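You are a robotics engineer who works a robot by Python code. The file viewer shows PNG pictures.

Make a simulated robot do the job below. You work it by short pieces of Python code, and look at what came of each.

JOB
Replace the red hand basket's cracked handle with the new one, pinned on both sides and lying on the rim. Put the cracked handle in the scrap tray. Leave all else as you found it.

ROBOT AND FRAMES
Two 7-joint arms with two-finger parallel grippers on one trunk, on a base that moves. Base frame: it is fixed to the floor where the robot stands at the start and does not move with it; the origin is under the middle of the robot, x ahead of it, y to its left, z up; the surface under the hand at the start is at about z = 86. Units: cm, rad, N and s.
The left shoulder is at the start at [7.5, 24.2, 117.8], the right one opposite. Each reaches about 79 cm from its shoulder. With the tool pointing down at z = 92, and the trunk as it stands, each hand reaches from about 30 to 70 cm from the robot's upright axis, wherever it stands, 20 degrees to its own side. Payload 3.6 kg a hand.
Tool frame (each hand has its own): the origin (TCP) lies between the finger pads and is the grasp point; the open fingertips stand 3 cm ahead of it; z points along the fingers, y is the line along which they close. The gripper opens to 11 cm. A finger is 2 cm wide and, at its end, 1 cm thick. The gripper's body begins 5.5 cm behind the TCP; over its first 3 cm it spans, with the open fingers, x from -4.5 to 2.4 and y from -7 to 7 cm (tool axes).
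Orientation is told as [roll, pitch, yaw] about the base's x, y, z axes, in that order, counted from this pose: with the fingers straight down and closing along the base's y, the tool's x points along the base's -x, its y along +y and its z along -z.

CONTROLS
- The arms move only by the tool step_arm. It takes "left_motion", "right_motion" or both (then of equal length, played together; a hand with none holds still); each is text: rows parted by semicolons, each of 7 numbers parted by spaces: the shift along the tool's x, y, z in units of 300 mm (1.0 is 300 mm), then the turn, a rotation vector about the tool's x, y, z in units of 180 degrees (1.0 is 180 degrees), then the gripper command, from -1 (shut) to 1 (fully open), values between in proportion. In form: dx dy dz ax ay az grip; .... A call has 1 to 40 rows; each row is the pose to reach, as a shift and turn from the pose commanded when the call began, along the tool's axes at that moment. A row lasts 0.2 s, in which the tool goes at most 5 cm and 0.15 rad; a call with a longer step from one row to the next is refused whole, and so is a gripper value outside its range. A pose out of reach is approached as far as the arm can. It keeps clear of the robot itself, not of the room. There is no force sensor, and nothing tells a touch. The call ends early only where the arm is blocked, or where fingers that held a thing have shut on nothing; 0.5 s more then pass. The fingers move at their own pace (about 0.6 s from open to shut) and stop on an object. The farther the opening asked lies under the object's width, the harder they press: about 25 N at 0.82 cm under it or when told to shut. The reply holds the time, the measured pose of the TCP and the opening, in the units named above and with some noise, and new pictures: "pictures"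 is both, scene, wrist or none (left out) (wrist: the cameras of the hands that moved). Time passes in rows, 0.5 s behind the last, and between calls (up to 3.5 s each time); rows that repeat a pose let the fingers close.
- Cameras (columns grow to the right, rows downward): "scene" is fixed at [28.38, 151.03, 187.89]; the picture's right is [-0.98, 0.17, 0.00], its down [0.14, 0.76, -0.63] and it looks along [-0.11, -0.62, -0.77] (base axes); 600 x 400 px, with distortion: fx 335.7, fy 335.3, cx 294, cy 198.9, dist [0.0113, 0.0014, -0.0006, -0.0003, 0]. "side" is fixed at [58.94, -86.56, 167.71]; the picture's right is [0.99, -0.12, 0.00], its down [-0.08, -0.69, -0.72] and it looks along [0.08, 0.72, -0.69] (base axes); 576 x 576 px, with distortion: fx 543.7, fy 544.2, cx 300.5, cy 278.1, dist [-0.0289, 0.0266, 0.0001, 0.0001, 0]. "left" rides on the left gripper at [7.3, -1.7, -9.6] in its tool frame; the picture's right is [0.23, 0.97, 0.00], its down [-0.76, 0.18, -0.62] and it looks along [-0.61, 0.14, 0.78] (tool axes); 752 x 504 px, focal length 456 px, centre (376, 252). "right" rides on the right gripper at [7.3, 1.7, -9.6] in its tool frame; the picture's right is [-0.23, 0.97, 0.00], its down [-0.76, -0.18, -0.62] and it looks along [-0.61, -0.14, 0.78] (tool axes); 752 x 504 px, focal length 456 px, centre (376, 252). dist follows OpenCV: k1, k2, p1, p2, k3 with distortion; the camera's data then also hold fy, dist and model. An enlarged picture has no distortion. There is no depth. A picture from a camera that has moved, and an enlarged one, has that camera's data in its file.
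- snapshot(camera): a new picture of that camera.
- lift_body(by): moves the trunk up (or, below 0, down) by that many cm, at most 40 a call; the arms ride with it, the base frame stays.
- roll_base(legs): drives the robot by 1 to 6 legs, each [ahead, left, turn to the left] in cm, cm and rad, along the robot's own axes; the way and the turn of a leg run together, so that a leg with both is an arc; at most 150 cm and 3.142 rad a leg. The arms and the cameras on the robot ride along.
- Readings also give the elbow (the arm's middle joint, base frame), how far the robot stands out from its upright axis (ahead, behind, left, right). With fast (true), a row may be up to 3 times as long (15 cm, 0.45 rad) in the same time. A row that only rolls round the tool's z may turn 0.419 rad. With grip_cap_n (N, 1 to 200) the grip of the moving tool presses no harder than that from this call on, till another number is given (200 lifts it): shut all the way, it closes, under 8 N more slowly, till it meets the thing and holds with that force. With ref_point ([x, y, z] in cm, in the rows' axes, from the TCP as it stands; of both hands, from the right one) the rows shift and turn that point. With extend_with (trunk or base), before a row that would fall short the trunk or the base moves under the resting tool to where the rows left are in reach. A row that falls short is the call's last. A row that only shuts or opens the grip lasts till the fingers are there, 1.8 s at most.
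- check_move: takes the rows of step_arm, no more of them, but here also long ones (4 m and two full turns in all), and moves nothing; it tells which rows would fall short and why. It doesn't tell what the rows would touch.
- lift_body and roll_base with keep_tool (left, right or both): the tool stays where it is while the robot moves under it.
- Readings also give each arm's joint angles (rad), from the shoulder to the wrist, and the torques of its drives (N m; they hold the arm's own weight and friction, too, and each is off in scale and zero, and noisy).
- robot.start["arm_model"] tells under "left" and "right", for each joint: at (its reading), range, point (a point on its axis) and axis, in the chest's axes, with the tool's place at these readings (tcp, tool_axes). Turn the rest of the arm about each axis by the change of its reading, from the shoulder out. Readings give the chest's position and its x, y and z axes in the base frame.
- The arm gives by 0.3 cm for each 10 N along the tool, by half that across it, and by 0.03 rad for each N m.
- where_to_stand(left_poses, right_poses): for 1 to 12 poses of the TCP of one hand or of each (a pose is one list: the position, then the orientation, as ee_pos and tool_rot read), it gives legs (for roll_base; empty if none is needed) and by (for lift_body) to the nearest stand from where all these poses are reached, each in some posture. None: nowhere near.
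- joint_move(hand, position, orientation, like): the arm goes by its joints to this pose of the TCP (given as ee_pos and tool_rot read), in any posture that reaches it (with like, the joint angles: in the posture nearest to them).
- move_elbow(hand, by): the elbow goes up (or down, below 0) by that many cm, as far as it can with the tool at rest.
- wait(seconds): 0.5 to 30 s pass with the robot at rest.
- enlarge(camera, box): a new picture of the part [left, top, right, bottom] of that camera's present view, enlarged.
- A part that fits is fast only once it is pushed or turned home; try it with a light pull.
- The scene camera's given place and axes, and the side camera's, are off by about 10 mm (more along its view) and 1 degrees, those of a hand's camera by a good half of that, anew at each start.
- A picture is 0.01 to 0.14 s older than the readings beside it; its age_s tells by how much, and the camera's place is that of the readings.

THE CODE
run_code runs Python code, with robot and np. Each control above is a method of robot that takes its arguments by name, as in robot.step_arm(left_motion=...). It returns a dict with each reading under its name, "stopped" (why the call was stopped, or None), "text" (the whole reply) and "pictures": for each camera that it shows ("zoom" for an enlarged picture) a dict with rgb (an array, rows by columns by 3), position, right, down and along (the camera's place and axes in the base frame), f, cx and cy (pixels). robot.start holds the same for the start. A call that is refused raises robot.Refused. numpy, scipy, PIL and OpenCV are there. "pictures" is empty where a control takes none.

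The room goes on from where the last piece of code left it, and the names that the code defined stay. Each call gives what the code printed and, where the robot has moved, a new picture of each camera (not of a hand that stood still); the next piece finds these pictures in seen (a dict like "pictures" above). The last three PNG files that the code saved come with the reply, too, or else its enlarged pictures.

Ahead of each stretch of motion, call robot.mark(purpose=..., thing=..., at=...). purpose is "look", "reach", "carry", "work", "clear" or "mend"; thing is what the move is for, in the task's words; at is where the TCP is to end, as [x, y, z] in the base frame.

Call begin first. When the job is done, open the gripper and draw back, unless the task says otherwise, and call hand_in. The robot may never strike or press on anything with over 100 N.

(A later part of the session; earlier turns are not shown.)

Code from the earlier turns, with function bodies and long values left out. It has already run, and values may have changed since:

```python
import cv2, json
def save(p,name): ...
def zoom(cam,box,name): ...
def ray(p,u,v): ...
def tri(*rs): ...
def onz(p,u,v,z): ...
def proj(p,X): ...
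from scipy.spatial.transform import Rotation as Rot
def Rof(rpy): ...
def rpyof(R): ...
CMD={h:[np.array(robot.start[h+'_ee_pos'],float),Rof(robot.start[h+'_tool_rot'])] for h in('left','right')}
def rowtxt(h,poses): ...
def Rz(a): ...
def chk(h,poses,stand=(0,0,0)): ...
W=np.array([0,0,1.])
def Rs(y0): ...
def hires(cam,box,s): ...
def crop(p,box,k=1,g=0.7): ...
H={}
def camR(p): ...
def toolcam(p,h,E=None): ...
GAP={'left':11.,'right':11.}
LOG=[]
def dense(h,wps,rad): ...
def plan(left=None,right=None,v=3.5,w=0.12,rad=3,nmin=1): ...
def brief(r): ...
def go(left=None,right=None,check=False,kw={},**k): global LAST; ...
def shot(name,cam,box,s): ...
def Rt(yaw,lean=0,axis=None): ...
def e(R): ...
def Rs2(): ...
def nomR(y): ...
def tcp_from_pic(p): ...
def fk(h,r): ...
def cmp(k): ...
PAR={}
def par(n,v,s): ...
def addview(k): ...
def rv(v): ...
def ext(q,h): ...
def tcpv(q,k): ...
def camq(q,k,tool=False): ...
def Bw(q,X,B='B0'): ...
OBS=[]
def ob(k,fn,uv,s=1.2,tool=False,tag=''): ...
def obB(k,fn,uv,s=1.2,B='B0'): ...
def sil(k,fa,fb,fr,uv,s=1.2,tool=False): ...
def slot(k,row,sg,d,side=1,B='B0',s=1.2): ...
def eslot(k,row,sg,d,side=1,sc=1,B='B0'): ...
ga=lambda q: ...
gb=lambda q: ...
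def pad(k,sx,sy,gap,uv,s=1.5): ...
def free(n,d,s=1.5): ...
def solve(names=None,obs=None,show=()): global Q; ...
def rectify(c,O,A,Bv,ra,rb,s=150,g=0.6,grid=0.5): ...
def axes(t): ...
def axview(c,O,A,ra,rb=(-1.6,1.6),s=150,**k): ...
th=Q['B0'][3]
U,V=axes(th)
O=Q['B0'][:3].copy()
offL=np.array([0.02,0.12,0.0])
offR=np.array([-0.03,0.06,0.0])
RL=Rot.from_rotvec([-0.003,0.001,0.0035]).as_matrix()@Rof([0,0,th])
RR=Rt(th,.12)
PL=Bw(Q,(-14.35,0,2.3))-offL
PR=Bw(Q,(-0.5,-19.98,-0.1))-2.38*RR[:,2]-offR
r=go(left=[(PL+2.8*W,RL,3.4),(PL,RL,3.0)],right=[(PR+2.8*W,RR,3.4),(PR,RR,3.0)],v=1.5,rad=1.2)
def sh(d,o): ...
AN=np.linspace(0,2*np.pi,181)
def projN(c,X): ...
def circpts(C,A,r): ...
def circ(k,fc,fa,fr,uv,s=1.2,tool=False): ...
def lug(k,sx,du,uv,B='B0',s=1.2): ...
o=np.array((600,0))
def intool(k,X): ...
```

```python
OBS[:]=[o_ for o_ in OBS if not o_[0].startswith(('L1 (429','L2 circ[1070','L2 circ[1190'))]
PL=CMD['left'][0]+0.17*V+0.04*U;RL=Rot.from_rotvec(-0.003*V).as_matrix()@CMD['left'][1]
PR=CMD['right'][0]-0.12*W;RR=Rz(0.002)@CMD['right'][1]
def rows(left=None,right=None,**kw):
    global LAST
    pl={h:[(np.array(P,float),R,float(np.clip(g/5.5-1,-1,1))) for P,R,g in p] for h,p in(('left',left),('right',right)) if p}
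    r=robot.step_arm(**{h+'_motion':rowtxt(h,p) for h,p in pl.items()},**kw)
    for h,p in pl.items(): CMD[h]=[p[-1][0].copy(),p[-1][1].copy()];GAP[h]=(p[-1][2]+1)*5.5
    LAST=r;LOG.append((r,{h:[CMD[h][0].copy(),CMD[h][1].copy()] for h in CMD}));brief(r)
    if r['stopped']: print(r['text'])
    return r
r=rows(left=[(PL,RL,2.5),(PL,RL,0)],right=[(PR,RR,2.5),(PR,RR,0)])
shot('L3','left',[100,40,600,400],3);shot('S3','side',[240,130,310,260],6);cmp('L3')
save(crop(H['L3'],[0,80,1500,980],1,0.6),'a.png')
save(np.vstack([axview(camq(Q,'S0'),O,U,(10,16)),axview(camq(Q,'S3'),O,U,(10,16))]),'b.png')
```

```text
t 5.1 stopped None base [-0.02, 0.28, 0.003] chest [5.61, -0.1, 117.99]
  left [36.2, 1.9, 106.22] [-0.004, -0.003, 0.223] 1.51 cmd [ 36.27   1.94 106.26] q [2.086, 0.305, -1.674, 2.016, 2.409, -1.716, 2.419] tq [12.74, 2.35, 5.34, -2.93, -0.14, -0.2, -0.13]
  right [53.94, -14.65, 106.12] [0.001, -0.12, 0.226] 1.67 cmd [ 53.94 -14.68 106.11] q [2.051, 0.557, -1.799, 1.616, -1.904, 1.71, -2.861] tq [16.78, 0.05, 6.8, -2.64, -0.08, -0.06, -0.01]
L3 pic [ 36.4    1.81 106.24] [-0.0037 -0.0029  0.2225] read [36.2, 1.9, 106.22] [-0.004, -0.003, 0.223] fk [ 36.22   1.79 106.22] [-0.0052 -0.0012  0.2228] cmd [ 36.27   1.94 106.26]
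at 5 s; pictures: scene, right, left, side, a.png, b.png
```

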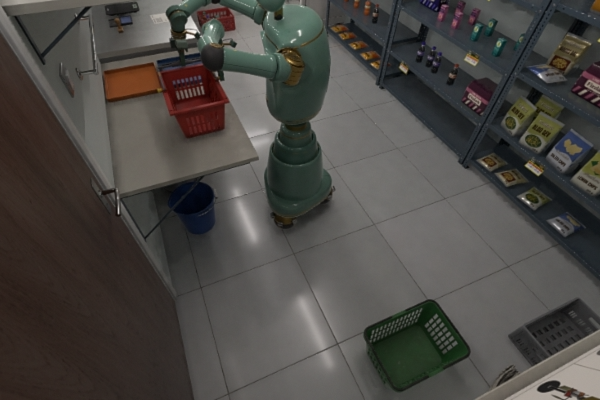

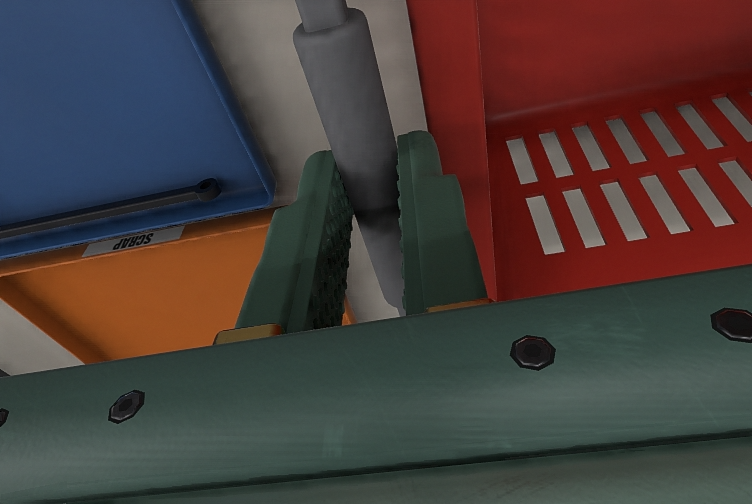

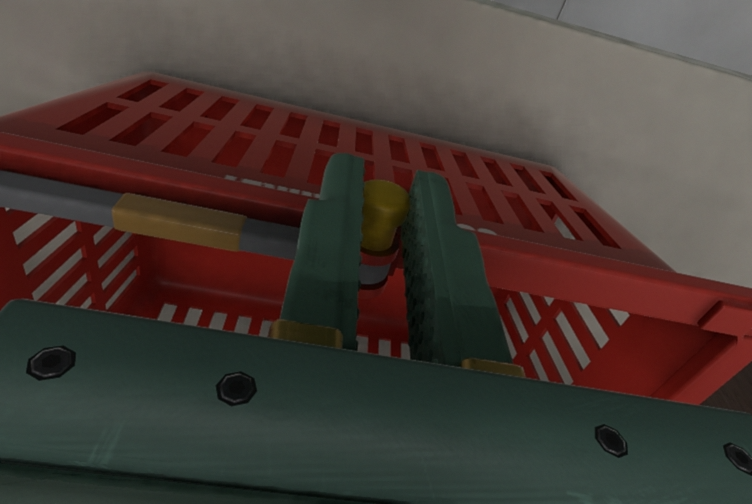

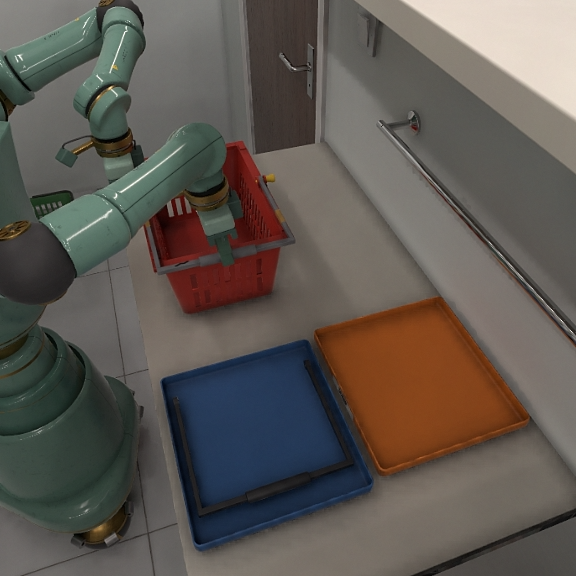

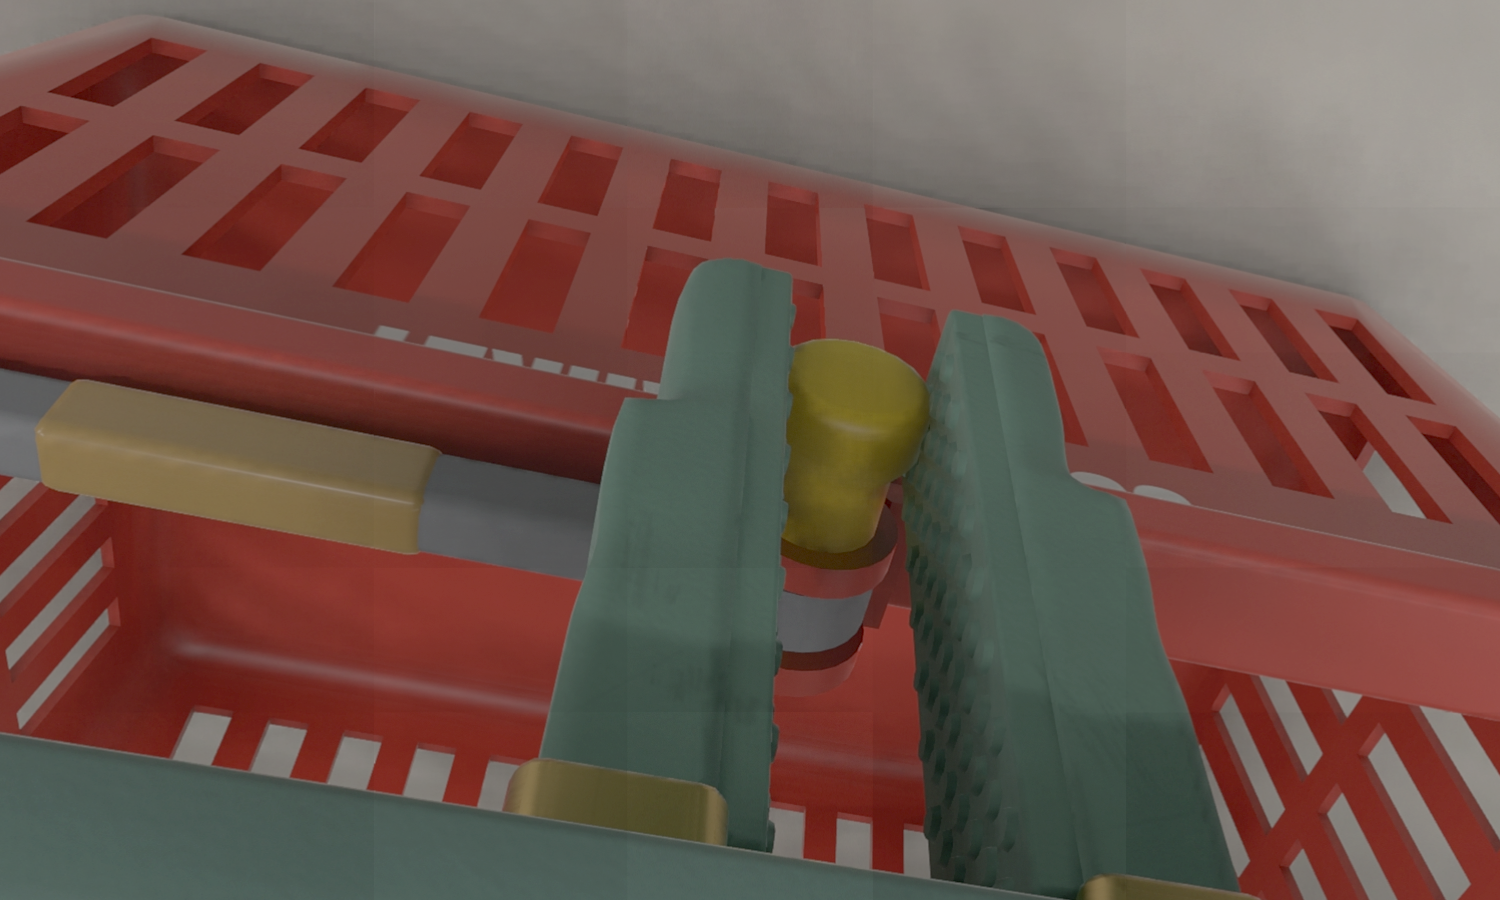

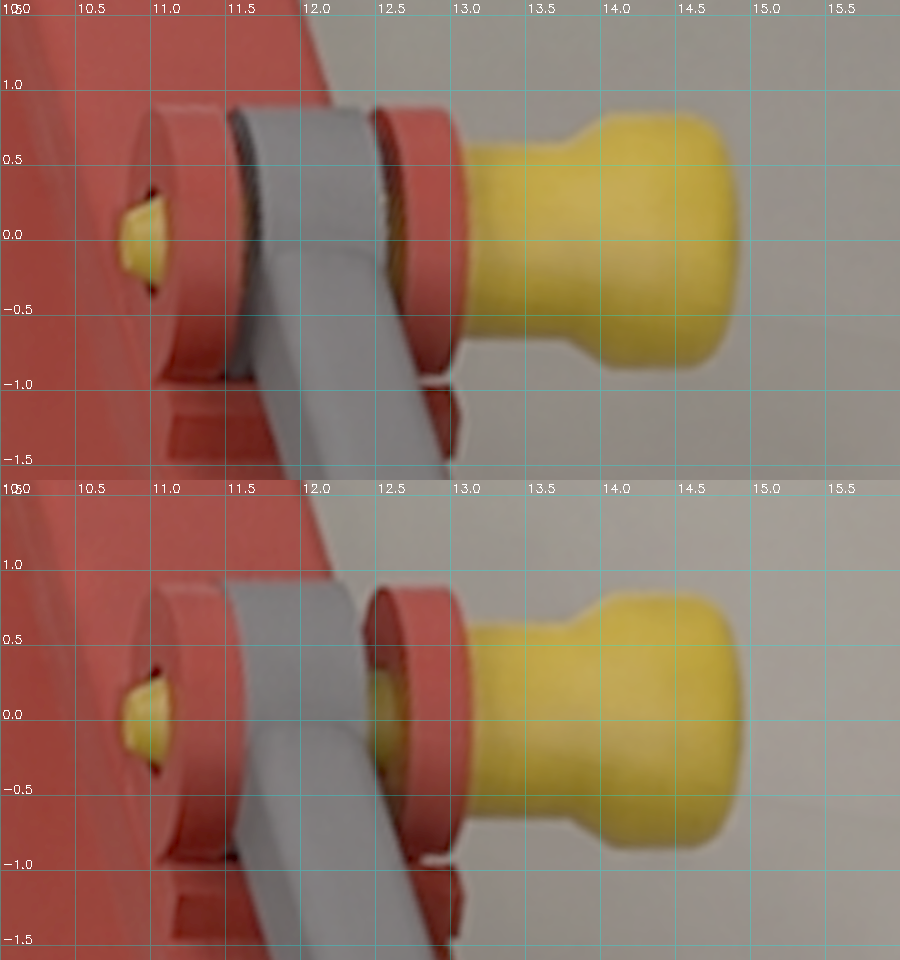

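```python
HOME_N=[CMD['left'][0].copy(),CMD['left'][1].copy()]
robot.mark(purpose='work',thing="near pin",at=(PL-3*U).tolist())
r=go(left=[(PL-0.9*U,RL,0)],v=0.3)
shot('L4','left',[100,40,600,400],3);shot('S4','side',[240,130,310,260],6);cmp('L4')
save(crop(H['L4'],[400,280,1200,900],1,0.6),'a.png')
save(np.vstack([axview(camq(Q,'S4'),O,U,(10,16))]),'b.png')
```

```text
t 6.4 stopped None base [-0.02, 0.28, 0.003] chest [5.63, -0.07, 117.99]
  left [35.47, 1.74, 106.19] [-0.005, -0.009, 0.221] 1.51 cmd [ 35.39   1.75 106.26] q [2.096, 0.298, -1.674, 2.042, 2.4, -1.703, 2.442] tq [11.6, 0.13, 5.3, -0.33, 1.74, 0.44, -0.18]
  right [53.87, -14.51, 106.17] [0.004, -0.117, 0.236] 1.67 cmd [ 53.94 -14.68 106.11] q [2.051, 0.557, -1.798, 1.62, -1.901, 1.71, -2.869] tq [16.67, 2.34, 5.81, -4.07, -0.85, -0.35, 0.24]
L4 pic [ 35.69   1.65 106.16] [-0.0078 -0.0089  0.2218] read [35.47, 1.74, 106.19] [-0.005, -0.009, 0.221] fk [ 35.49   1.67 106.2 ] [-0.0067 -0.0104  0.2201] cmd [ 35.39   1.75 106.26]
at 6 s; pictures: scene, left, side, a.png, b.png
```

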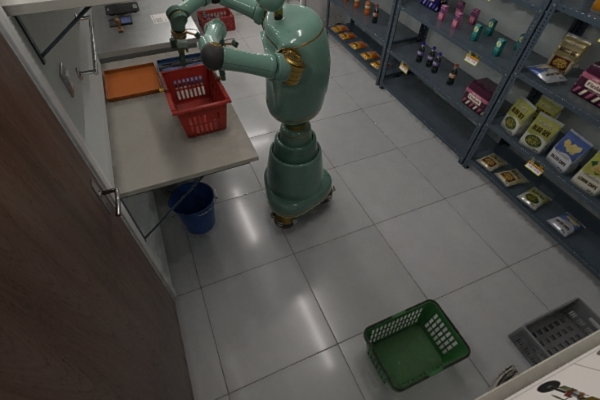

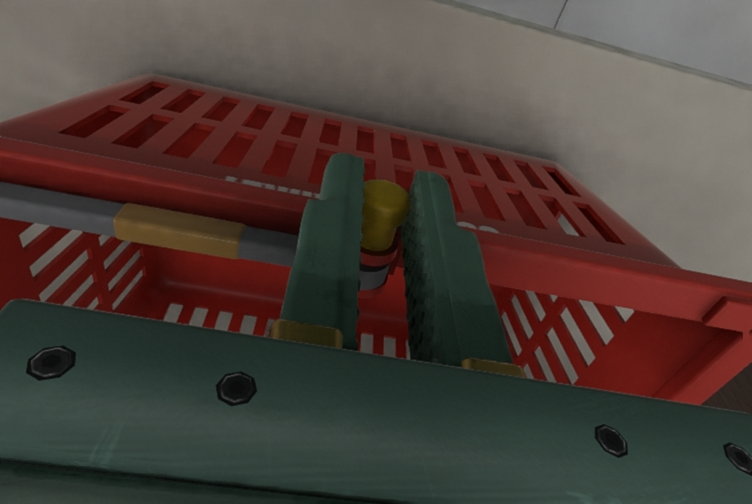

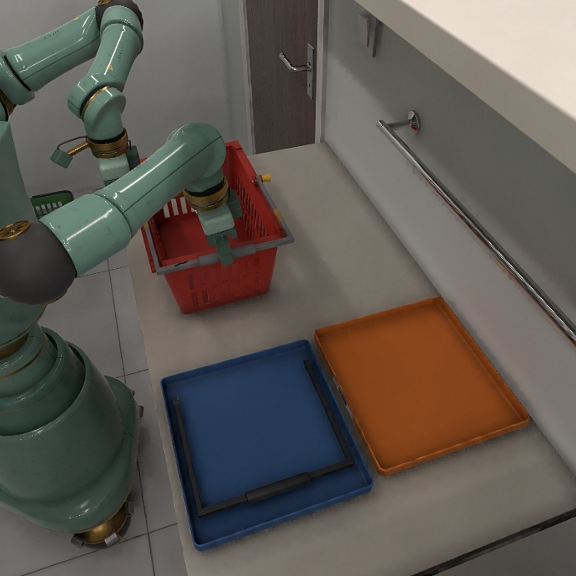

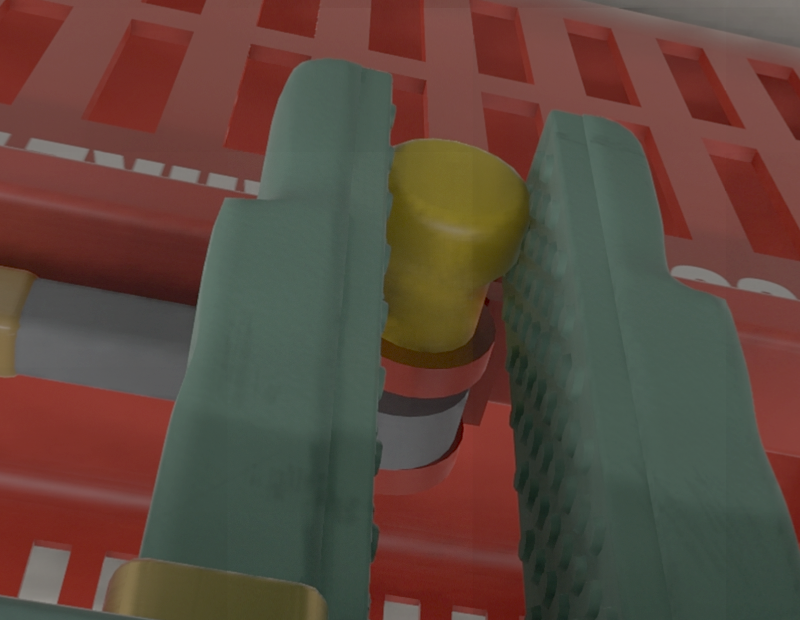

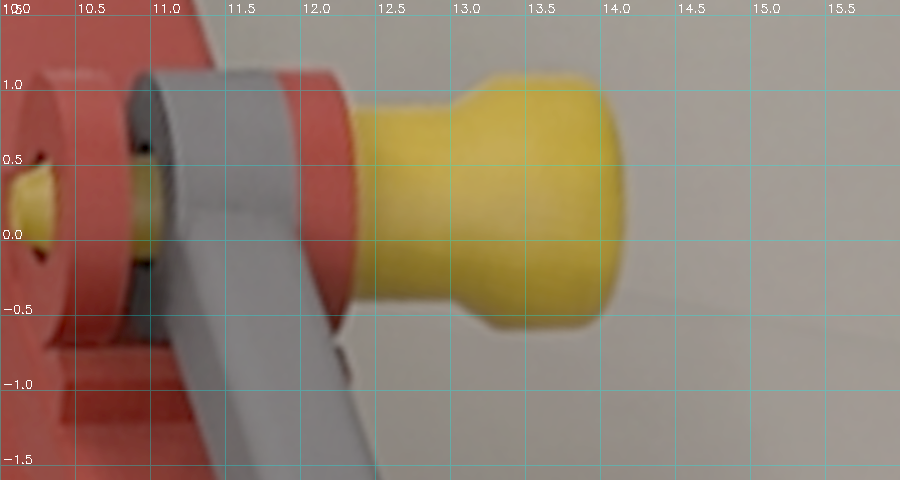

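```python
def jac(h,r,off=2.3):
    m=robot.start['arm_model'][h];pts=np.array(m['point']+[m['tcp']],float);ax=np.array(m['axis'],float);Rr=np.array(m['tool_axes']).T
    for i in range(7):
        Qm=rv(ax[i]*(r[h+'_joint angles'][i]-m['at'][i]));pts[i+1:]=(pts[i+1:]-pts[i])@Qm.T+pts[i];ax[i+1:]=ax[i+1:]@Qm.T;Rr=Qm@Rr
    C=np.array(r['chest axes']).T;T=pts[7]+off*Rr[:,2];Bm=np.array([U,V,W])@C
    return np.vstack([Bm@np.cross(ax,(T-pts[:7])/100).T,Bm@ax.T])
def force(h,r,r0):
    J=jac(h,r);d=np.array(r[h+'_joint torques'])-r0[h+'_joint torques'];s=np.array([.5,.5,.3,.3,.12,.12,.08])
    A=np.vstack([J.T/s[:,None],np.diag([.02]*3+[3]*3)]);x=np.linalg.lstsq(A,np.r_[d/s,np.zeros(6)],rcond=None)[0];return x.round(2)
for h in('left','right'): print(h,force(h,LOG[-1][0],LOG[1][0]),force(h,LOG[2][0],LOG[1][0]))
shot('S4b','side',[130,130,310,325],4);shot('C4','scene',[150,35,240,140],6)
a=crop(H['S4b'],[0,0,720,780])['rgb'];b=crop(H['S0'],[120,0,1200,1170],2/3)['rgb'];save(np.hstack([a,b]),'a.png')
save(np.hstack([crop(H['C4'],[0,0,540,630])['rgb'],crop(H['C1'],[0,0,540,630])['rgb']]),'b.png')
save(rectify(camq(Q,'L2'),O-11.2*U,-V,W,(-9,9),(-8,0),70,grid=2),'c.png')
```

```text
left [-7.12  3.15  1.17  0.46 -0.04 -0.01] [1.11 0.69 1.14 0.2  0.01 0.04]
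right [ 2.06 -3.48 -1.59  0.11 -0.11 -0.2 ] [-0.43  0.58 -0.04 -0.18  0.    0.  ]
at 6 s; pictures: a.png, b.png, c.png
```

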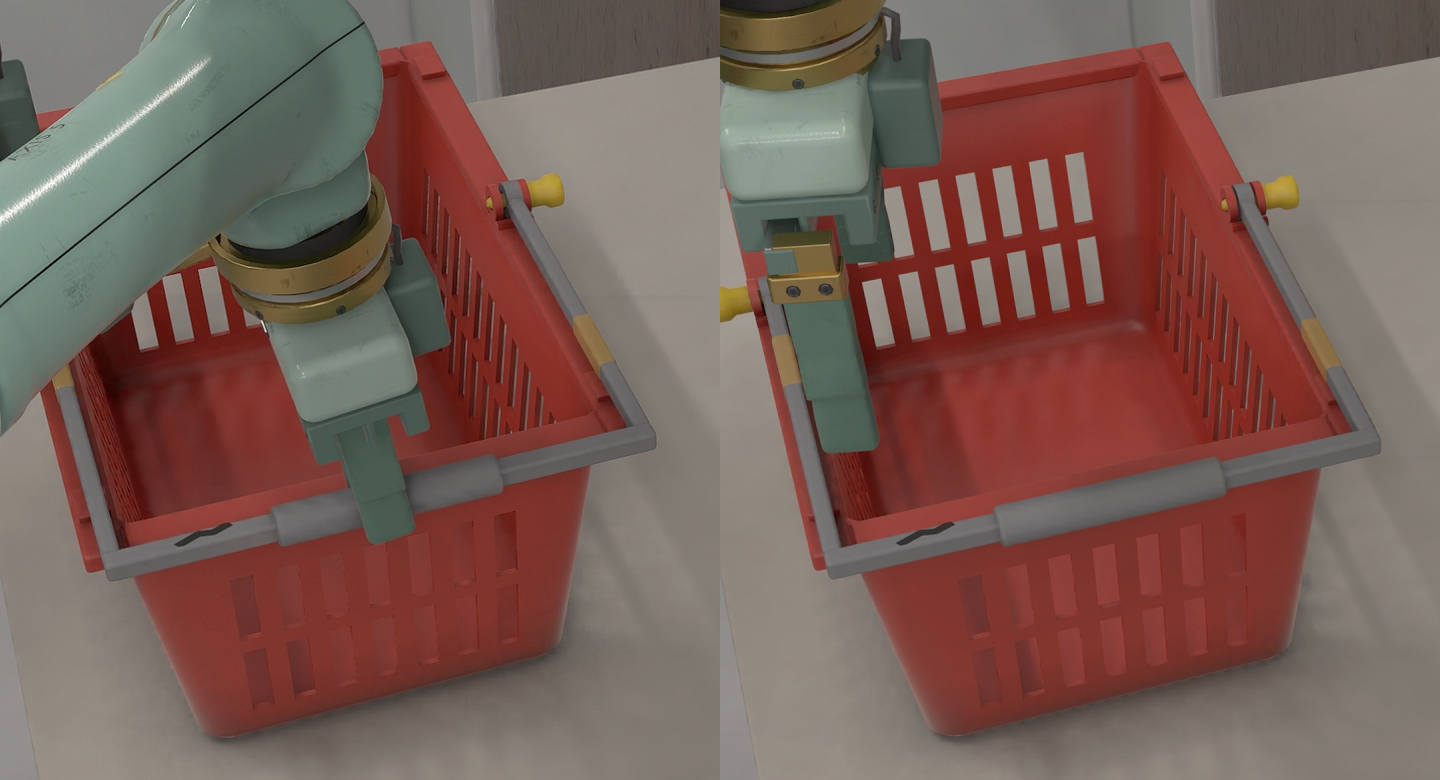

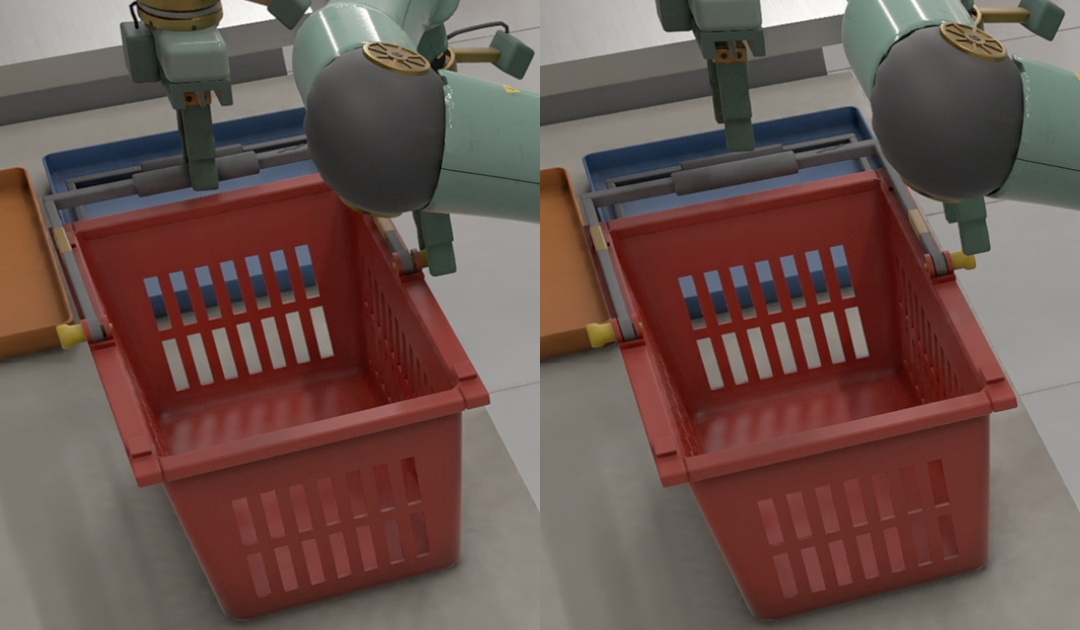

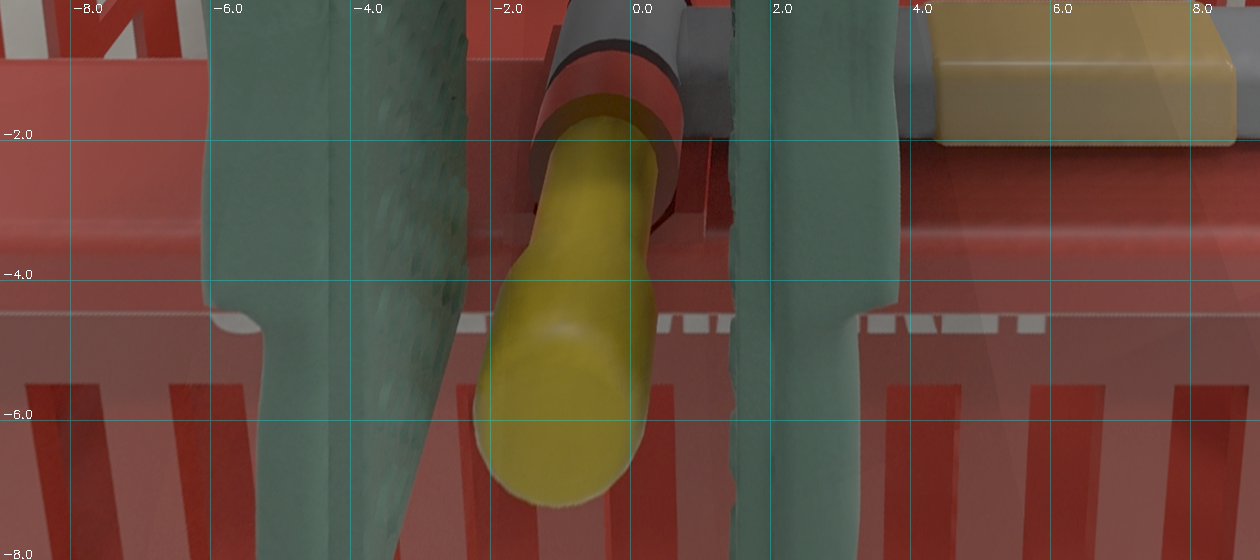

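```python
def chk2(seq,stand):
    Qm=Rz(-stand[2]);t=np.array([stand[0],stand[1],0]);a={}
    for i,h in enumerate(('left','right')): a[h+'_motion']=rowtxt(h,[(Qm@(np.array(s[i][0])-t),Qm@s[i][1],-1) for s in seq])
    return robot.check_move(**a)['text']
def wd(h,P,R,st):
    s=Rz(st[2])@np.array([7.4,24.17 if h=='left' else -24.17,117.7])+[st[0],st[1],0];return round(float(np.linalg.norm(P-19*R[:,2]-s)),1)
R_=Rof([0,0,th]);Rq=Rof([0,0,th-np.pi/2]);Rf=Rt(th-np.pi,.2)
nh,npl,fh,fpl=[(Bw(Q,(u,0,2.3)),R_) for u in(-14.35,-17.3,14.35,17.2)]
up=lambda p,z=6:(p[0]+z*W,p[1])
tb=(np.array([42,33,89.3]),R_)
rimF=(Bw(Q,(12,-3,1)),Rq);rimN=(Bw(Q,(-12,-3,1)),Rq)
tl=0.2;Rg=rv(tl*U)@R_;og=(Bw(Q,(0,-20,0))-2.4*Rg[:,2],Rg);Rs_=Rz(-np.pi/2)@Rg;scr=(np.array([76.5,-33.9,87.4])-2.4*Rs_[:,2],Rs_)
ng=(np.array([58.5,-49.5,89.6]),Rf);nb=(Bw(Q,(-1.5,-20,2.4)),Rf)
print(Rs_[:,2])
seq=[(nh,up(rimF)),(nh,rimF),(npl,rimF),((npl[0]+26*V,R_),up(rimF)),(tb,up(rimN)),(up(tb,23),up(rimN)),(up(fh),rimN),(fh,rimN),(fpl,rimN),(fpl,up(rimN)),(fpl,up(og)),(fpl,og),(fpl,(og[0]-8*V+4*W,Rg)),(fpl,up(scr)),(fpl,scr),(fpl,up(scr)),(fpl,up(ng)),(fpl,ng),(fpl,up(ng,19)),(fpl,nb)]
for st in [(4,-3,.1),(5,-2,.1),(5,-4,.1),(5.5,-5,.1),(5,-4,.15),(5,-6,.12),(5.5,-7,.12),(6,-6,.08),(5,-8,.15)]:
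    print(st,[wd('left',*p,st) for p in(npl,fpl)],[wd('right',*p,st) for p in(rimF,scr,ng)],chk2(seq,st).replace('another posture of the arm reaches the last pose; with extend_with the robot looks for a place from which the rows are in reach',''))
save(np.zeros((8,8,3),np.uint8),'a.png')
```

```text
[ 0.19381639  0.04364296 -0.98006658]
(4, -3, 0.1) [32.9, 60.0] [58.2, 59.9, 48.5] left hand would fall short: row 4, 5 (row 4: joint 4 at its end (1 is at the shoulder); short by 13.5 cm and 0.0 rad; )
right hand would fall short: row 13, 17 (row 13: joint 7 at its end (1 is at the shoulder); short by 1.8 cm and 0.0 rad; )
(5, -2, 0.1) [32.8, 59.3] [56.9, 59.1, 48.2] left hand would fall short: row 4, 5 (row 4: joint 4 at its end (1 is at the shoulder); short by 14.2 cm and 0.0 rad; )
right hand would fall short: row 13, 17 (row 13: joint 7 at its end (1 is at the shoulder); short by 1.7 cm and 0.0 rad; )
(5, -4, 0.1) [31.5, 58.9] [58.0, 58.8, 47.1] left hand would fall short: row 4, 5 (row 4: joint 4 at its end (1 is at the shoulder); short by 15.8 cm and 0.0 rad; )
right hand would fall short: row 17 (row 17: joint 7 at its end (1 is at the shoulder); short by 17.7 cm and 3.56 rad; )
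(5.5, -5, 0.1) [30.5, 58.2] [58.1, 58.2, 46.2] left hand would fall short: row 4, 5 (row 4: joint 4 at its end (1 is at the shoulder); short by 17.2 cm and 0.0 rad; )
right hand would fall short: row 17 (row 17: joint 7 at its end (1 is at the shoulder); short by 17.5 cm and 3.508 rad; )
(5, -4, 0.15) [32.6, 60.1] [56.7, 57.8, 46.4] left hand would fall short: row 4, 5 (row 4: joint 4 at its end (1 is at the shoulder); short by 13.5 cm and 0.0 rad; )
right hand would fall short: row 17 (row 17: joint 7 at its end (1 is at the shoulder); short by 17.5 cm and 3.543 rad; )
(5, -6, 0.12) [30.7, 59.0] [58.6, 58.2, 45.9] left hand would fall short: row 4, 5 (row 4: joint 4 at its end (1 is at the shoulder); short by 16.2 cm and 0.0 rad; )
right hand would fall short: row 17 (row 17: joint 7 at its end (1 is at the shoulder); short by 17.5 cm and 3.508 rad; )
(5.5, -7, 0.12) [29.8, 58.3] [58.8, 57.6, 45.0] left hand would fall short: row 4, 5 (row 4: joint 4 at its end (1 is at the shoulder); short by 17.8 cm and 0.0 rad; )
right hand would fall short: row 17 (row 17: joint 7 at its end (1 is at the shoulder); short by 17.2 cm and 3.456 rad; )
(6, -6, 0.08) [29.1, 57.0] [58.8, 58.0, 45.7] left hand would fall short: row 4, 5 (row 4: joint 4 at its end (1 is at the shoulder); short by 19.5 cm and 0.0 rad; )
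right hand would fall short: row 17 (row 17: joint 7 at its end (1 is at the shoulder); short by 17.3 cm and 3.473 rad; )
(5, -8, 0.15) [30.3, 59.4] [59.0, 57.3, 44.5] left hand would fall short: row 4, 5 (row 4: joint 4 at its end (1 is at the shoulder); short by 15.9 cm and 0.0 rad; )
right hand would fall short: row 17 (row 17: joint 7 at its end (1 is at the shoulder); short by 17.0 cm and 3.421 rad; )
at 6 s; pictures: scene, side, a.png
```

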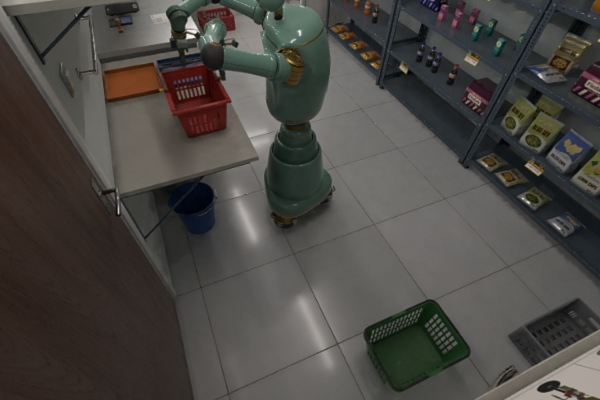

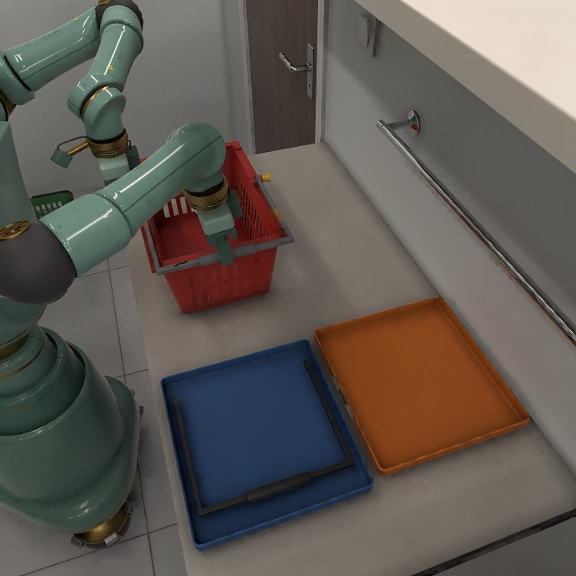

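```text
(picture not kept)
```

```python
Rfar=Rt(th,.15);Rf=Rt(th-3.1,.2)
fh,fpl=[(Bw(Q,(u,0,0))-2.3*Rfar[:,2],Rfar) for u in(14.4,17.3)]
nh=(Bw(Q,(-15.1,0,2.3)),R_);tb=(np.array([47,32.5,89.3]),R_)
for un in(-17.3,-18):
  npl=(Bw(Q,(un,0,2.3)),R_)
  seq=[(nh,up(rimF)),(nh,rimF),(npl,rimF),((npl[0]+3*V+3.5*W,R_),rimF),(up(tb,21),up(rimF)),(tb,up(rimN)),(up(tb,23),up(rimN)),(up(fh),rimN),(fh,rimN),(fpl,rimN),(fpl,up(rimN)),(fpl,up(og)),(fpl,og),(fpl,(og[0]-4*V+4*W,Rg)),(fpl,up(scr)),(fpl,scr),(fpl,up(scr)),(fpl,up(ng)),(fpl,ng),(fpl,up(ng,19)),(fpl,nb)]
  for st in [(5,-4,.13),(5.5,-4,.13),(5.5,-5,.16),(6,-6,.16),(6,-6,.2),(5,-4,.2)]:
    print(un,st,[wd('left',*p,st) for p in(npl,fpl)],[wd('right',*p,st) for p in(rimF,scr,ng)],chk2(seq,st).replace('another posture of the arm reaches the last pose; with extend_with the robot looks for a place from which the rows are in reach',''))
```

```text
-17.3 (5, -4, 0.13) [32.1, 56.8] [57.2, 58.2, 46.7] right hand would fall short: row 18 (row 18: joint 7 at its end (1 is at the shoulder); short by 17.6 cm and 3.543 rad; )
-17.3 (5.5, -4, 0.13) [31.8, 56.3] [56.8, 57.7, 46.3] right hand would fall short: row 18 (row 18: joint 7 at its end (1 is at the shoulder); short by 17.5 cm and 3.526 rad; )
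-17.3 (5.5, -5, 0.16) [31.8, 56.9] [56.6, 56.9, 45.4] right hand would fall short: row 18 (row 18: joint 7 at its end (1 is at the shoulder); short by 17.3 cm and 3.473 rad; )
-17.3 (6, -6, 0.16) [30.8, 56.2] [56.8, 56.3, 44.5] right hand would fall short: row 18 (row 18: joint 7 at its end (1 is at the shoulder); short by 17.0 cm and 3.438 rad; )
-17.3 (6, -6, 0.2) [31.7, 57.2] [55.8, 55.5, 43.9] right hand would fall short: row 18 (row 18: joint 7 at its end (1 is at the shoulder); short by 16.9 cm and 3.421 rad; )
-17.3 (5, -4, 0.2) [33.6, 58.6] [55.5, 56.7, 45.8] right hand would fall short: row 18 (row 18: joint 7 at its end (1 is at the shoulder); short by 17.5 cm and 3.508 rad; )
-18 (5, -4, 0.13) [31.7, 56.8] [57.2, 58.2, 46.7] right hand would fall short: row 18 (row 18: joint 7 at its end (1 is at the shoulder); short by 17.6 cm and 3.543 rad; )
-18 (5.5, -4, 0.13) [31.3, 56.3] [56.8, 57.7, 46.3] left hand would fall short: row 3 (row 3: the arm would meet the robot's body; short by 0.4 cm and 0.0 rad; )
right hand would fall short: row 18 (row 18: joint 7 at its end (1 is at the shoulder); short by 17.5 cm and 3.526 rad; )
-18 (5.5, -5, 0.16) [31.4, 56.9] [56.6, 56.9, 45.4] right hand would fall short: row 18 (row 18: joint 7 at its end (1 is at the shoulder); short by 17.3 cm and 3.473 rad; )
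-18 (6, -6, 0.16) [30.4, 56.2] [56.8, 56.3, 44.5] left hand would fall short: row 3 (row 3: the arm would meet the robot's body; short by 0.6 cm and 0.0 rad; )
right hand would fall short: row 18 (row 18: joint 7 at its end (1 is at the shoulder); short by 17.0 cm and 3.438 rad; )
-18 (6, -6, 0.2) [31.2, 57.2] [55.8, 55.5, 43.9] left hand would fall short: row 3 (row 3: the arm would meet the robot's body; short by 0.6 cm and 0.0 rad; )
right hand would fall short: row 18 (row 18: joint 7 at its end (1 is at the shoulder); short by 16.9 cm and 3.421 rad; )
-18 (5, -4, 0.2) [33.2, 58.6] [55.5, 56.7, 45.8] right hand would fall short: row 18 (row 18: joint 7 at its end (1 is at the shoulder); short by 17.5 cm and 3.508 rad; )
at 6 s; pictures: scene, side
```

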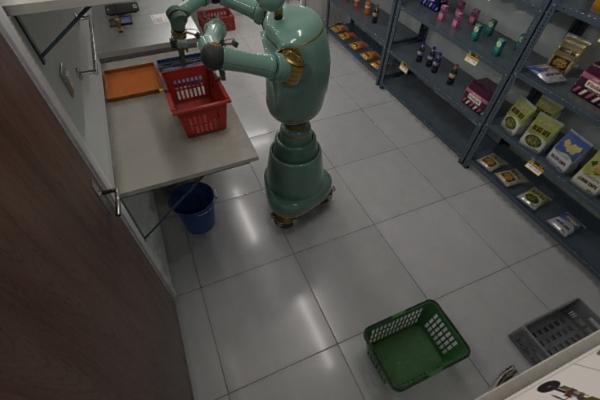

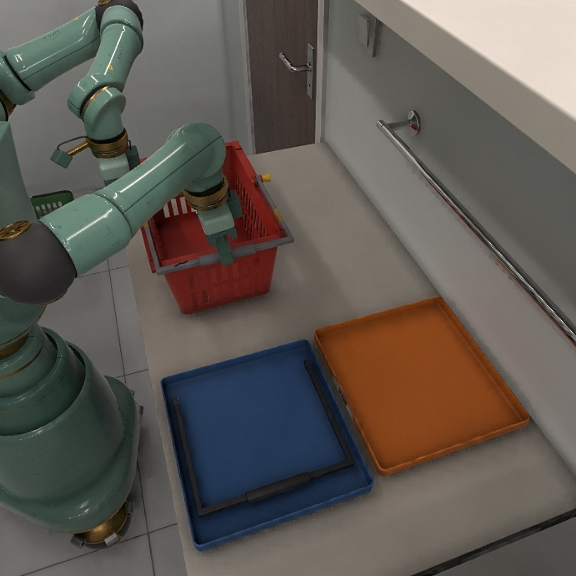

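```python
robot.mark(purpose='reach',thing="basket's far rim, to steady it",at=rimF[0].tolist())
P,R=CMD['right']
r=rows(right=[(P,R,3.2),(P+0.7*W,R,3.6),(P+2.5*W,R,3.6),(P+4*W,R,3.6)])
r=robot.roll_base(legs=[[4.55,-5.2,0.167]],keep_tool='left');LAST=r;brief(r);print(r['text'])
```

```text
t 7.9 stopped None base [-0.02, 0.28, 0.003] chest [5.64, -0.08, 117.99]
  left [35.28, 1.79, 106.22] [-0.005, -0.004, 0.219] 1.51 cmd [ 35.39   1.75 106.26] q [2.096, 0.298, -1.674, 2.042, 2.407, -1.703, 2.443] tq [12.4, 1.43, 5.41, -2.06, 0.48, 0.28, -0.13]
  right [53.82, -14.56, 110.08] [0.002, -0.124, 0.224] 3.57 cmd [ 53.94 -14.68 110.11] q [2.129, 0.546, -1.787, 1.588, -1.868, 1.782, -2.913] tq [17.12, 0.59, 6.47, -3.46, -0.15, 0.0, 0.01]
t 9.8 stopped None base [4.76, -4.6, 0.171] chest [10.59, -3.9, 118.06]
  left [35.4, 1.89, 106.25] [-0.003, 0.001, 0.229] 1.51 cmd [ 35.39   1.75 106.26] q [2.108, 0.272, -1.635, 2.162, 2.41, -1.677, 2.419] tq [12.47, 1.97, 5.33, -3.22, -0.09, -0.1, -0.21]
  right [60.6, -10.21, 110.12] [0.001, -0.124, 0.39] 3.57 cmd [ 53.94 -14.68 110.11] q [2.129, 0.546, -1.789, 1.585, -1.868, 1.782, -2.915] tq [16.8, 0.45, 6.56, -3.05, -0.1, -0.15, 0.0]
clock: 9.8
left_ee_pos: [35.4, 1.89, 106.25]
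left_tool_rot: [-0.003, 0.001, 0.229]
left_finger_gap: 1.51
left_joint angles: [2.108, 0.272, -1.635, 2.162, 2.41, -1.677, 2.419]
left_joint torques: [12.47, 1.97, 5.33, -3.22, -0.09, -0.1, -0.21]
left_elbow: [35.69, 30.77, 129.2]
right_ee_pos: [60.6, -10.21, 110.12]
right_tool_rot: [0.001, -0.124, 0.39]
right_finger_gap: 3.57
right_joint angles: [2.129, 0.546, -1.789, 1.585, -1.868, 1.782, -2.915]
right_joint torques: [16.8, 0.45, 6.56, -3.05, -0.1, -0.15, 0.0]
right_elbow: [44.79, -36.56, 128.33]
trunk travel left (down, up): [-29.3, 47.0]
robot x, y, heading: [4.76, -4.6, 0.171]
stands out: [57.9, 32.5, 35.9, 45.1]
chest position: [10.59, -3.9, 118.06]
chest axes: [[0.974, 0.1661, -0.1543], [-0.168, 0.9858, 0.0003], [0.1521, 0.0256, 0.988]]
at 10 s; pictures: scene, right, side
```

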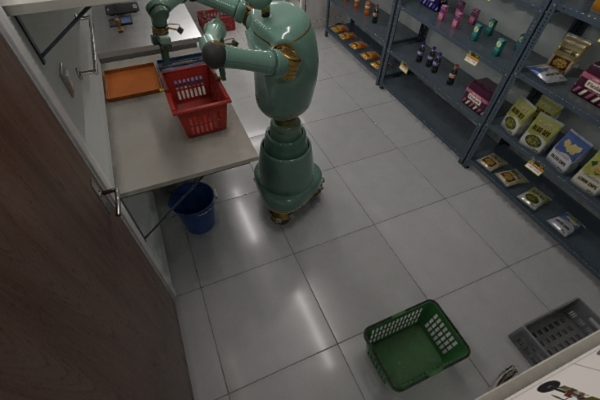

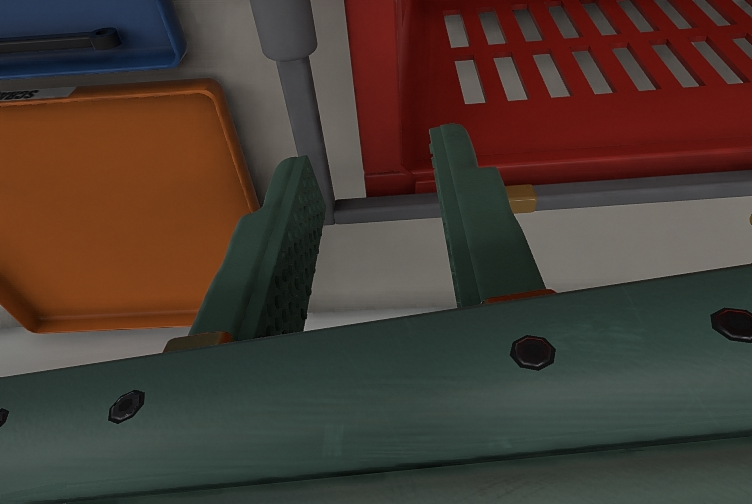

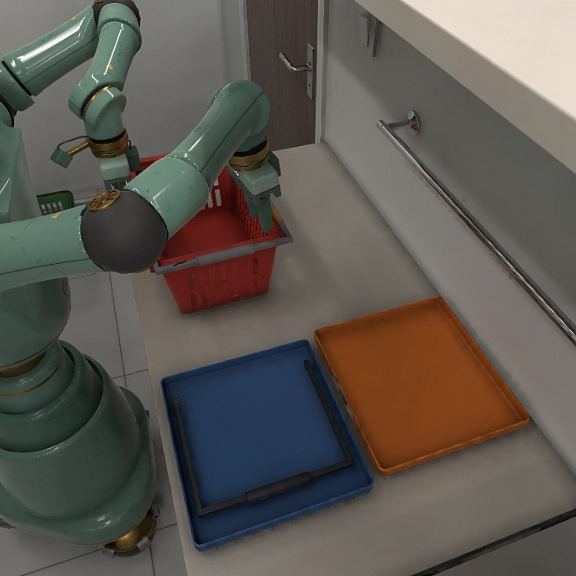

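```python
def sync(h,k):
    P,R=tcp_from_pic(H[k]);CMD[h]=[(P+np.array(LAST[h+'_ee_pos']))/2,Rof((rpyof(R)+np.array(LAST[h+'_tool_rot']))/2)]
shot('L5','left',[0,40,700,400],3);shot('R5','right',[0,0,752,340],3);shot('C5','scene',[150,55,240,140],6)
sync('left','L5');sync('right','R5');cmp('L5');cmp('R5')
def slot_edges(q):
    k=(q['ut2']-q['ut1'])/(q['zt2']-q['zt1']);hh=q['zt1']-q['zb1'];t=q['ub1']-(q['ut1']-k*hh);w=q['w']/2;E=[]
    for wall,n,pt,d0 in(('u',6,q['p'],q['ut1']),('v',3,q['pe'],q['vt1'])):
        for sd in(1,-1):
            def P(s,z,out,wall=wall,sd=sd,d0=d0):
                d=sd*(d0+k*(z-q['zt1'])+out*t);return np.array([d,s,z] if wall=='u' else [s,d,z])
            for i in range(-n,n+1):
                for zt in(q['zt1'],q['zt2']):
                    c=i*pt;zm=zt-hh/2
                    for s,z,ds,dz in[(c,zt,1,0),(c,zt-hh,1,0),(c-w,zm+1,0,1),(c+w,zm+1,0,1),(c-w,zm-1,0,1),(c+w,zm-1,0,1)]:
                        E.append((wall,sd,P(s,z,0),P(s,z,1),P(s+.1*ds,z+.1*dz,0),P(c,z if dz else zm,.5)))
    return E
from scipy.ndimage import map_coordinates,gaussian_filter
def track_obs(q,k,B,rng):
    c=camq(q,k);im=H[k]['rgb'].astype(float);out=[];Hh,Ww=im.shape[:2];cb=Rz(-q[B][3])@(c['position']-q[B][:3])
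    for wall,sd,a,b,t,m in slot_edges(q):
        nrm=np.array([sd,0,-.11]) if wall=='u' else np.array([0,sd,-.11]);vv=cb-a
        if -(vv@nrm)/np.linalg.norm(vv)<0.3: continue
        pa,pb,pt,pm=[proj(c,Bw(q,X,B)) for X in(a,b,t,m)]
        if (Bw(q,a,B)-c['position'])@c['along']<5: continue
        tt=(pt-pa)/np.linalg.norm(pt-pa);n=np.array([tt[1],-tt[0]]);n*=np.sign(n@(pm-pa))
        X,p=(a,pa) if (pb-pa)@n<0 else (b,pb)
        if not(rng+8<p[0]<Ww-rng-8 and rng+8<p[1]<Hh-rng-8): continue
        s=np.arange(-rng-4,rng+4.01,.5);xy=p-.5+s[:,None]*n
        Rr,G,Bl=[np.mean([map_coordinates(im[...,ch],[(xy+j*tt)[:,1],(xy+j*tt)[:,0]],order=1) for j in(-1.5,0,1.5)],0) for ch in range(3)]
        red=(Rr-G)/(Rr+G+1);best=None
        for i in range(7,len(s)-8):
            if red[i-6]>.4 and -.03<red[i+6]<.15 and G[i+6]>35:
                lv=(G[i-6]+G[i+6])/2
                if G[i]<=lv<G[i+1]:
                    x=s[i]+.5*(lv-G[i])/(G[i+1]-G[i])
                    if best is None or abs(x)<abs(best): best=x
        if best is not None: out.append((X,p+best*n,n))
    if not out: return None
    X,p,n=[np.array(z) for z in zip(*out)];sg=max(1,np.sqrt(len(X)/15))*.6
    def f(q):
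        b=q[B];return ((projN(camq(q,k),X@Rz(b[3]).T+b[:3])-p)*n).sum(1)/sg
    return (k+' edges %d'%len(X),f)
import io,contextlib
def qnow():
    global Q
    Q={n:(v[0] if len(v[0])>1 else v[0][0]) for n,v in PAR.items()};return Q
def track(ks,B,init=None,extra=(),keep=True):
    if init is not None: par(B,init,[2,2,.001,.1])
    for k in ks:
        if 'v_'+k not in PAR: addview(k)
    names=([B] if init is not None else [])+['v_'+k for k in ks if 'v_'+k in PAR];qnow()
    for rng in(20,8,3):
        obs=[o for o in[track_obs(Q,k,B,rng if H[k]['cam']!='scene' else min(rng,8)) for k in ks] if o]
        buf=io.StringIO()
        with contextlib.redirect_stdout(buf): solve(names,obs+list(extra),show=names)
    print([o[0] for o in obs]);print('\n'.join(l[:150] for l in buf.getvalue().split('\n')[:len(names)+1]))
    if keep: OBS.extend(obs)
def Bpose(B): return Q[B][:3].copy(),*axes(Q[B][3])
track(['L5','R5','C5'],'B1',Q['B0']+np.r_[-0.85*U+0.3*V,0.022])
O1,U1,V1=Bpose('B1')
save(np.vstack([axview(camq(Q,'L5'),O1,U1,(-16,-10)),axview(camq(Q,'C5'),O1,U1,(10,16))]),'a.png')
print(intool('L5',Bw(Q,(-14.35,0,0),'B1')),tcpv(Q,'L5')[1].T@U1)
```

```text
L5 pic [ 35.56   1.7  106.19] [-0.0038  0.0007  0.231 ] read [35.4, 1.89, 106.25] [-0.003, 0.001, 0.229] fk [ 35.35   1.81 106.26] [-0.0035  0.0008  0.2302] cmd [ 35.39   1.75 106.26]
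R5 pic [ 60.65 -10.2  110.09] [ 0.0025 -0.1251  0.3925] read [60.6, -10.21, 110.12] [0.001, -0.124, 0.39] fk [ 60.54 -10.24 110.25] [ 0.0017 -0.1231  0.3924] cmd [ 53.94 -14.68 110.11]
['L5 edges 88', 'R5 edges 72', 'C5 edges 47']
B1 [ 49.4335   5.2648 103.9638   0.2347] +- [0.024 0.04  0.001 0.001]
v_L5 [-0.1096  0.2221  0.0309  0.001   0.0018  0.0006] +- [0.029 0.048 0.018 0.001 0.001 0.001]
v_R5 [ 2.71e-02  4.97e-02  1.59e-01  1.00e-04  1.10e-03 -4.00e-04] +- [0.03  0.042 0.033 0.001 0.001 0.001]
rms 0.8794714570989485
[-0.03304646  0.00651087  2.2557845 ] [-0.99999301  0.00304584 -0.00216926]
at 10 s; pictures: a.png
```

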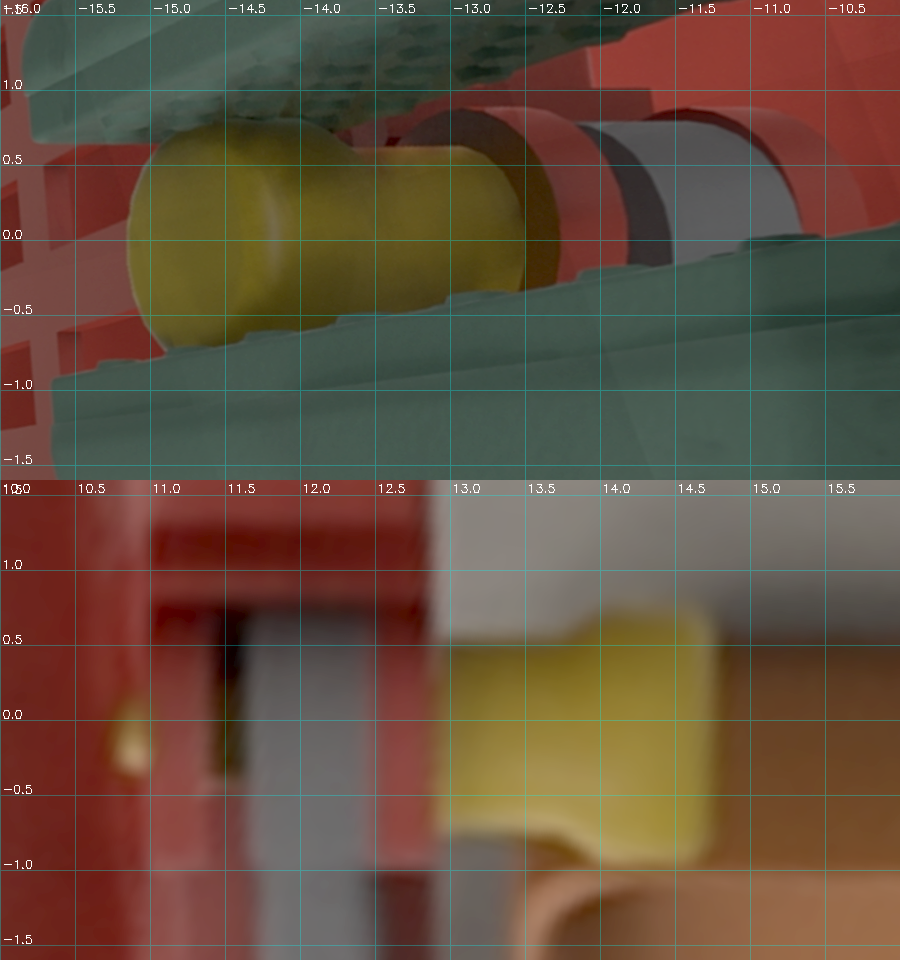

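```python
t1=Q['B1'][3];RR=Rof([0,0,t1-np.pi/2]);PR=Bw(Q,(11.98,-3.2,1.0),'B1')
robot.mark(purpose='reach',thing="basket's far rim, to steady it",at=PR.tolist())
r=go(right=[(PR+4.5*W,RR,3.6),(PR,RR,3.4)],v=2,w=0.14,rad=1.5)
if r:
    shot('R6','right',[150,0,752,340],3);cmp('R6');track(['R6'],'B1')
    print(intool('R6',Bw(Q,(11.98,-3.2,-1.4),'B1')),tcpv(Q,'R6')[1].T@U1)
    save(rectify(camq(Q,'R6'),O1-1.15*W,V1,-U1,(-10,2),(-15.5,-9),100,grid=1),'a.png')
```

```text
t 13.7 stopped None base [4.74, -4.59, 0.171] chest [10.54, -3.85, 118.06]
  left [35.4, 1.94, 106.26] [-0.003, 0.0, 0.229] 1.51 cmd [ 35.48   1.79 106.22] q [2.108, 0.272, -1.635, 2.161, 2.41, -1.677, 2.419] tq [12.07, 2.01, 5.37, -3.08, -0.08, 0.11, -0.21]
  right [61.7, 4.88, 105.16] [-0.004, -0.002, -1.335] 3.27 cmd [ 61.83   4.94 104.96] q [1.93, 0.002, -1.728, 0.955, -1.925, 1.906, -1.316] tq [19.06, 2.73, 5.17, -2.77, -0.06, -0.08, 0.04]
R6 pic [ 61.84   5.02 105.12] [-2.6000e-03 -1.1000e-03 -1.3352e+00] read [61.7, 4.88, 105.16] [-0.004, -0.002, -1.335] fk [ 61.63   4.95 105.23] [-0.0036 -0.0017 -1.3346] cmd [ 61.83   4.94 104.96]
['R6 edges 21']
v_R6 [ 0.0543  0.0709  0.0247 -0.0001 -0.0012 -0.0005] +- [0.022 0.032 0.032 0.001 0.001 0.001]
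rms 0.6662026224547967
[-0.12821295 -0.09333975  2.58414281] [-3.63984093e-04  9.99998857e-01 -1.46734377e-03]
at 14 s; pictures: scene, right, side, a.png
```

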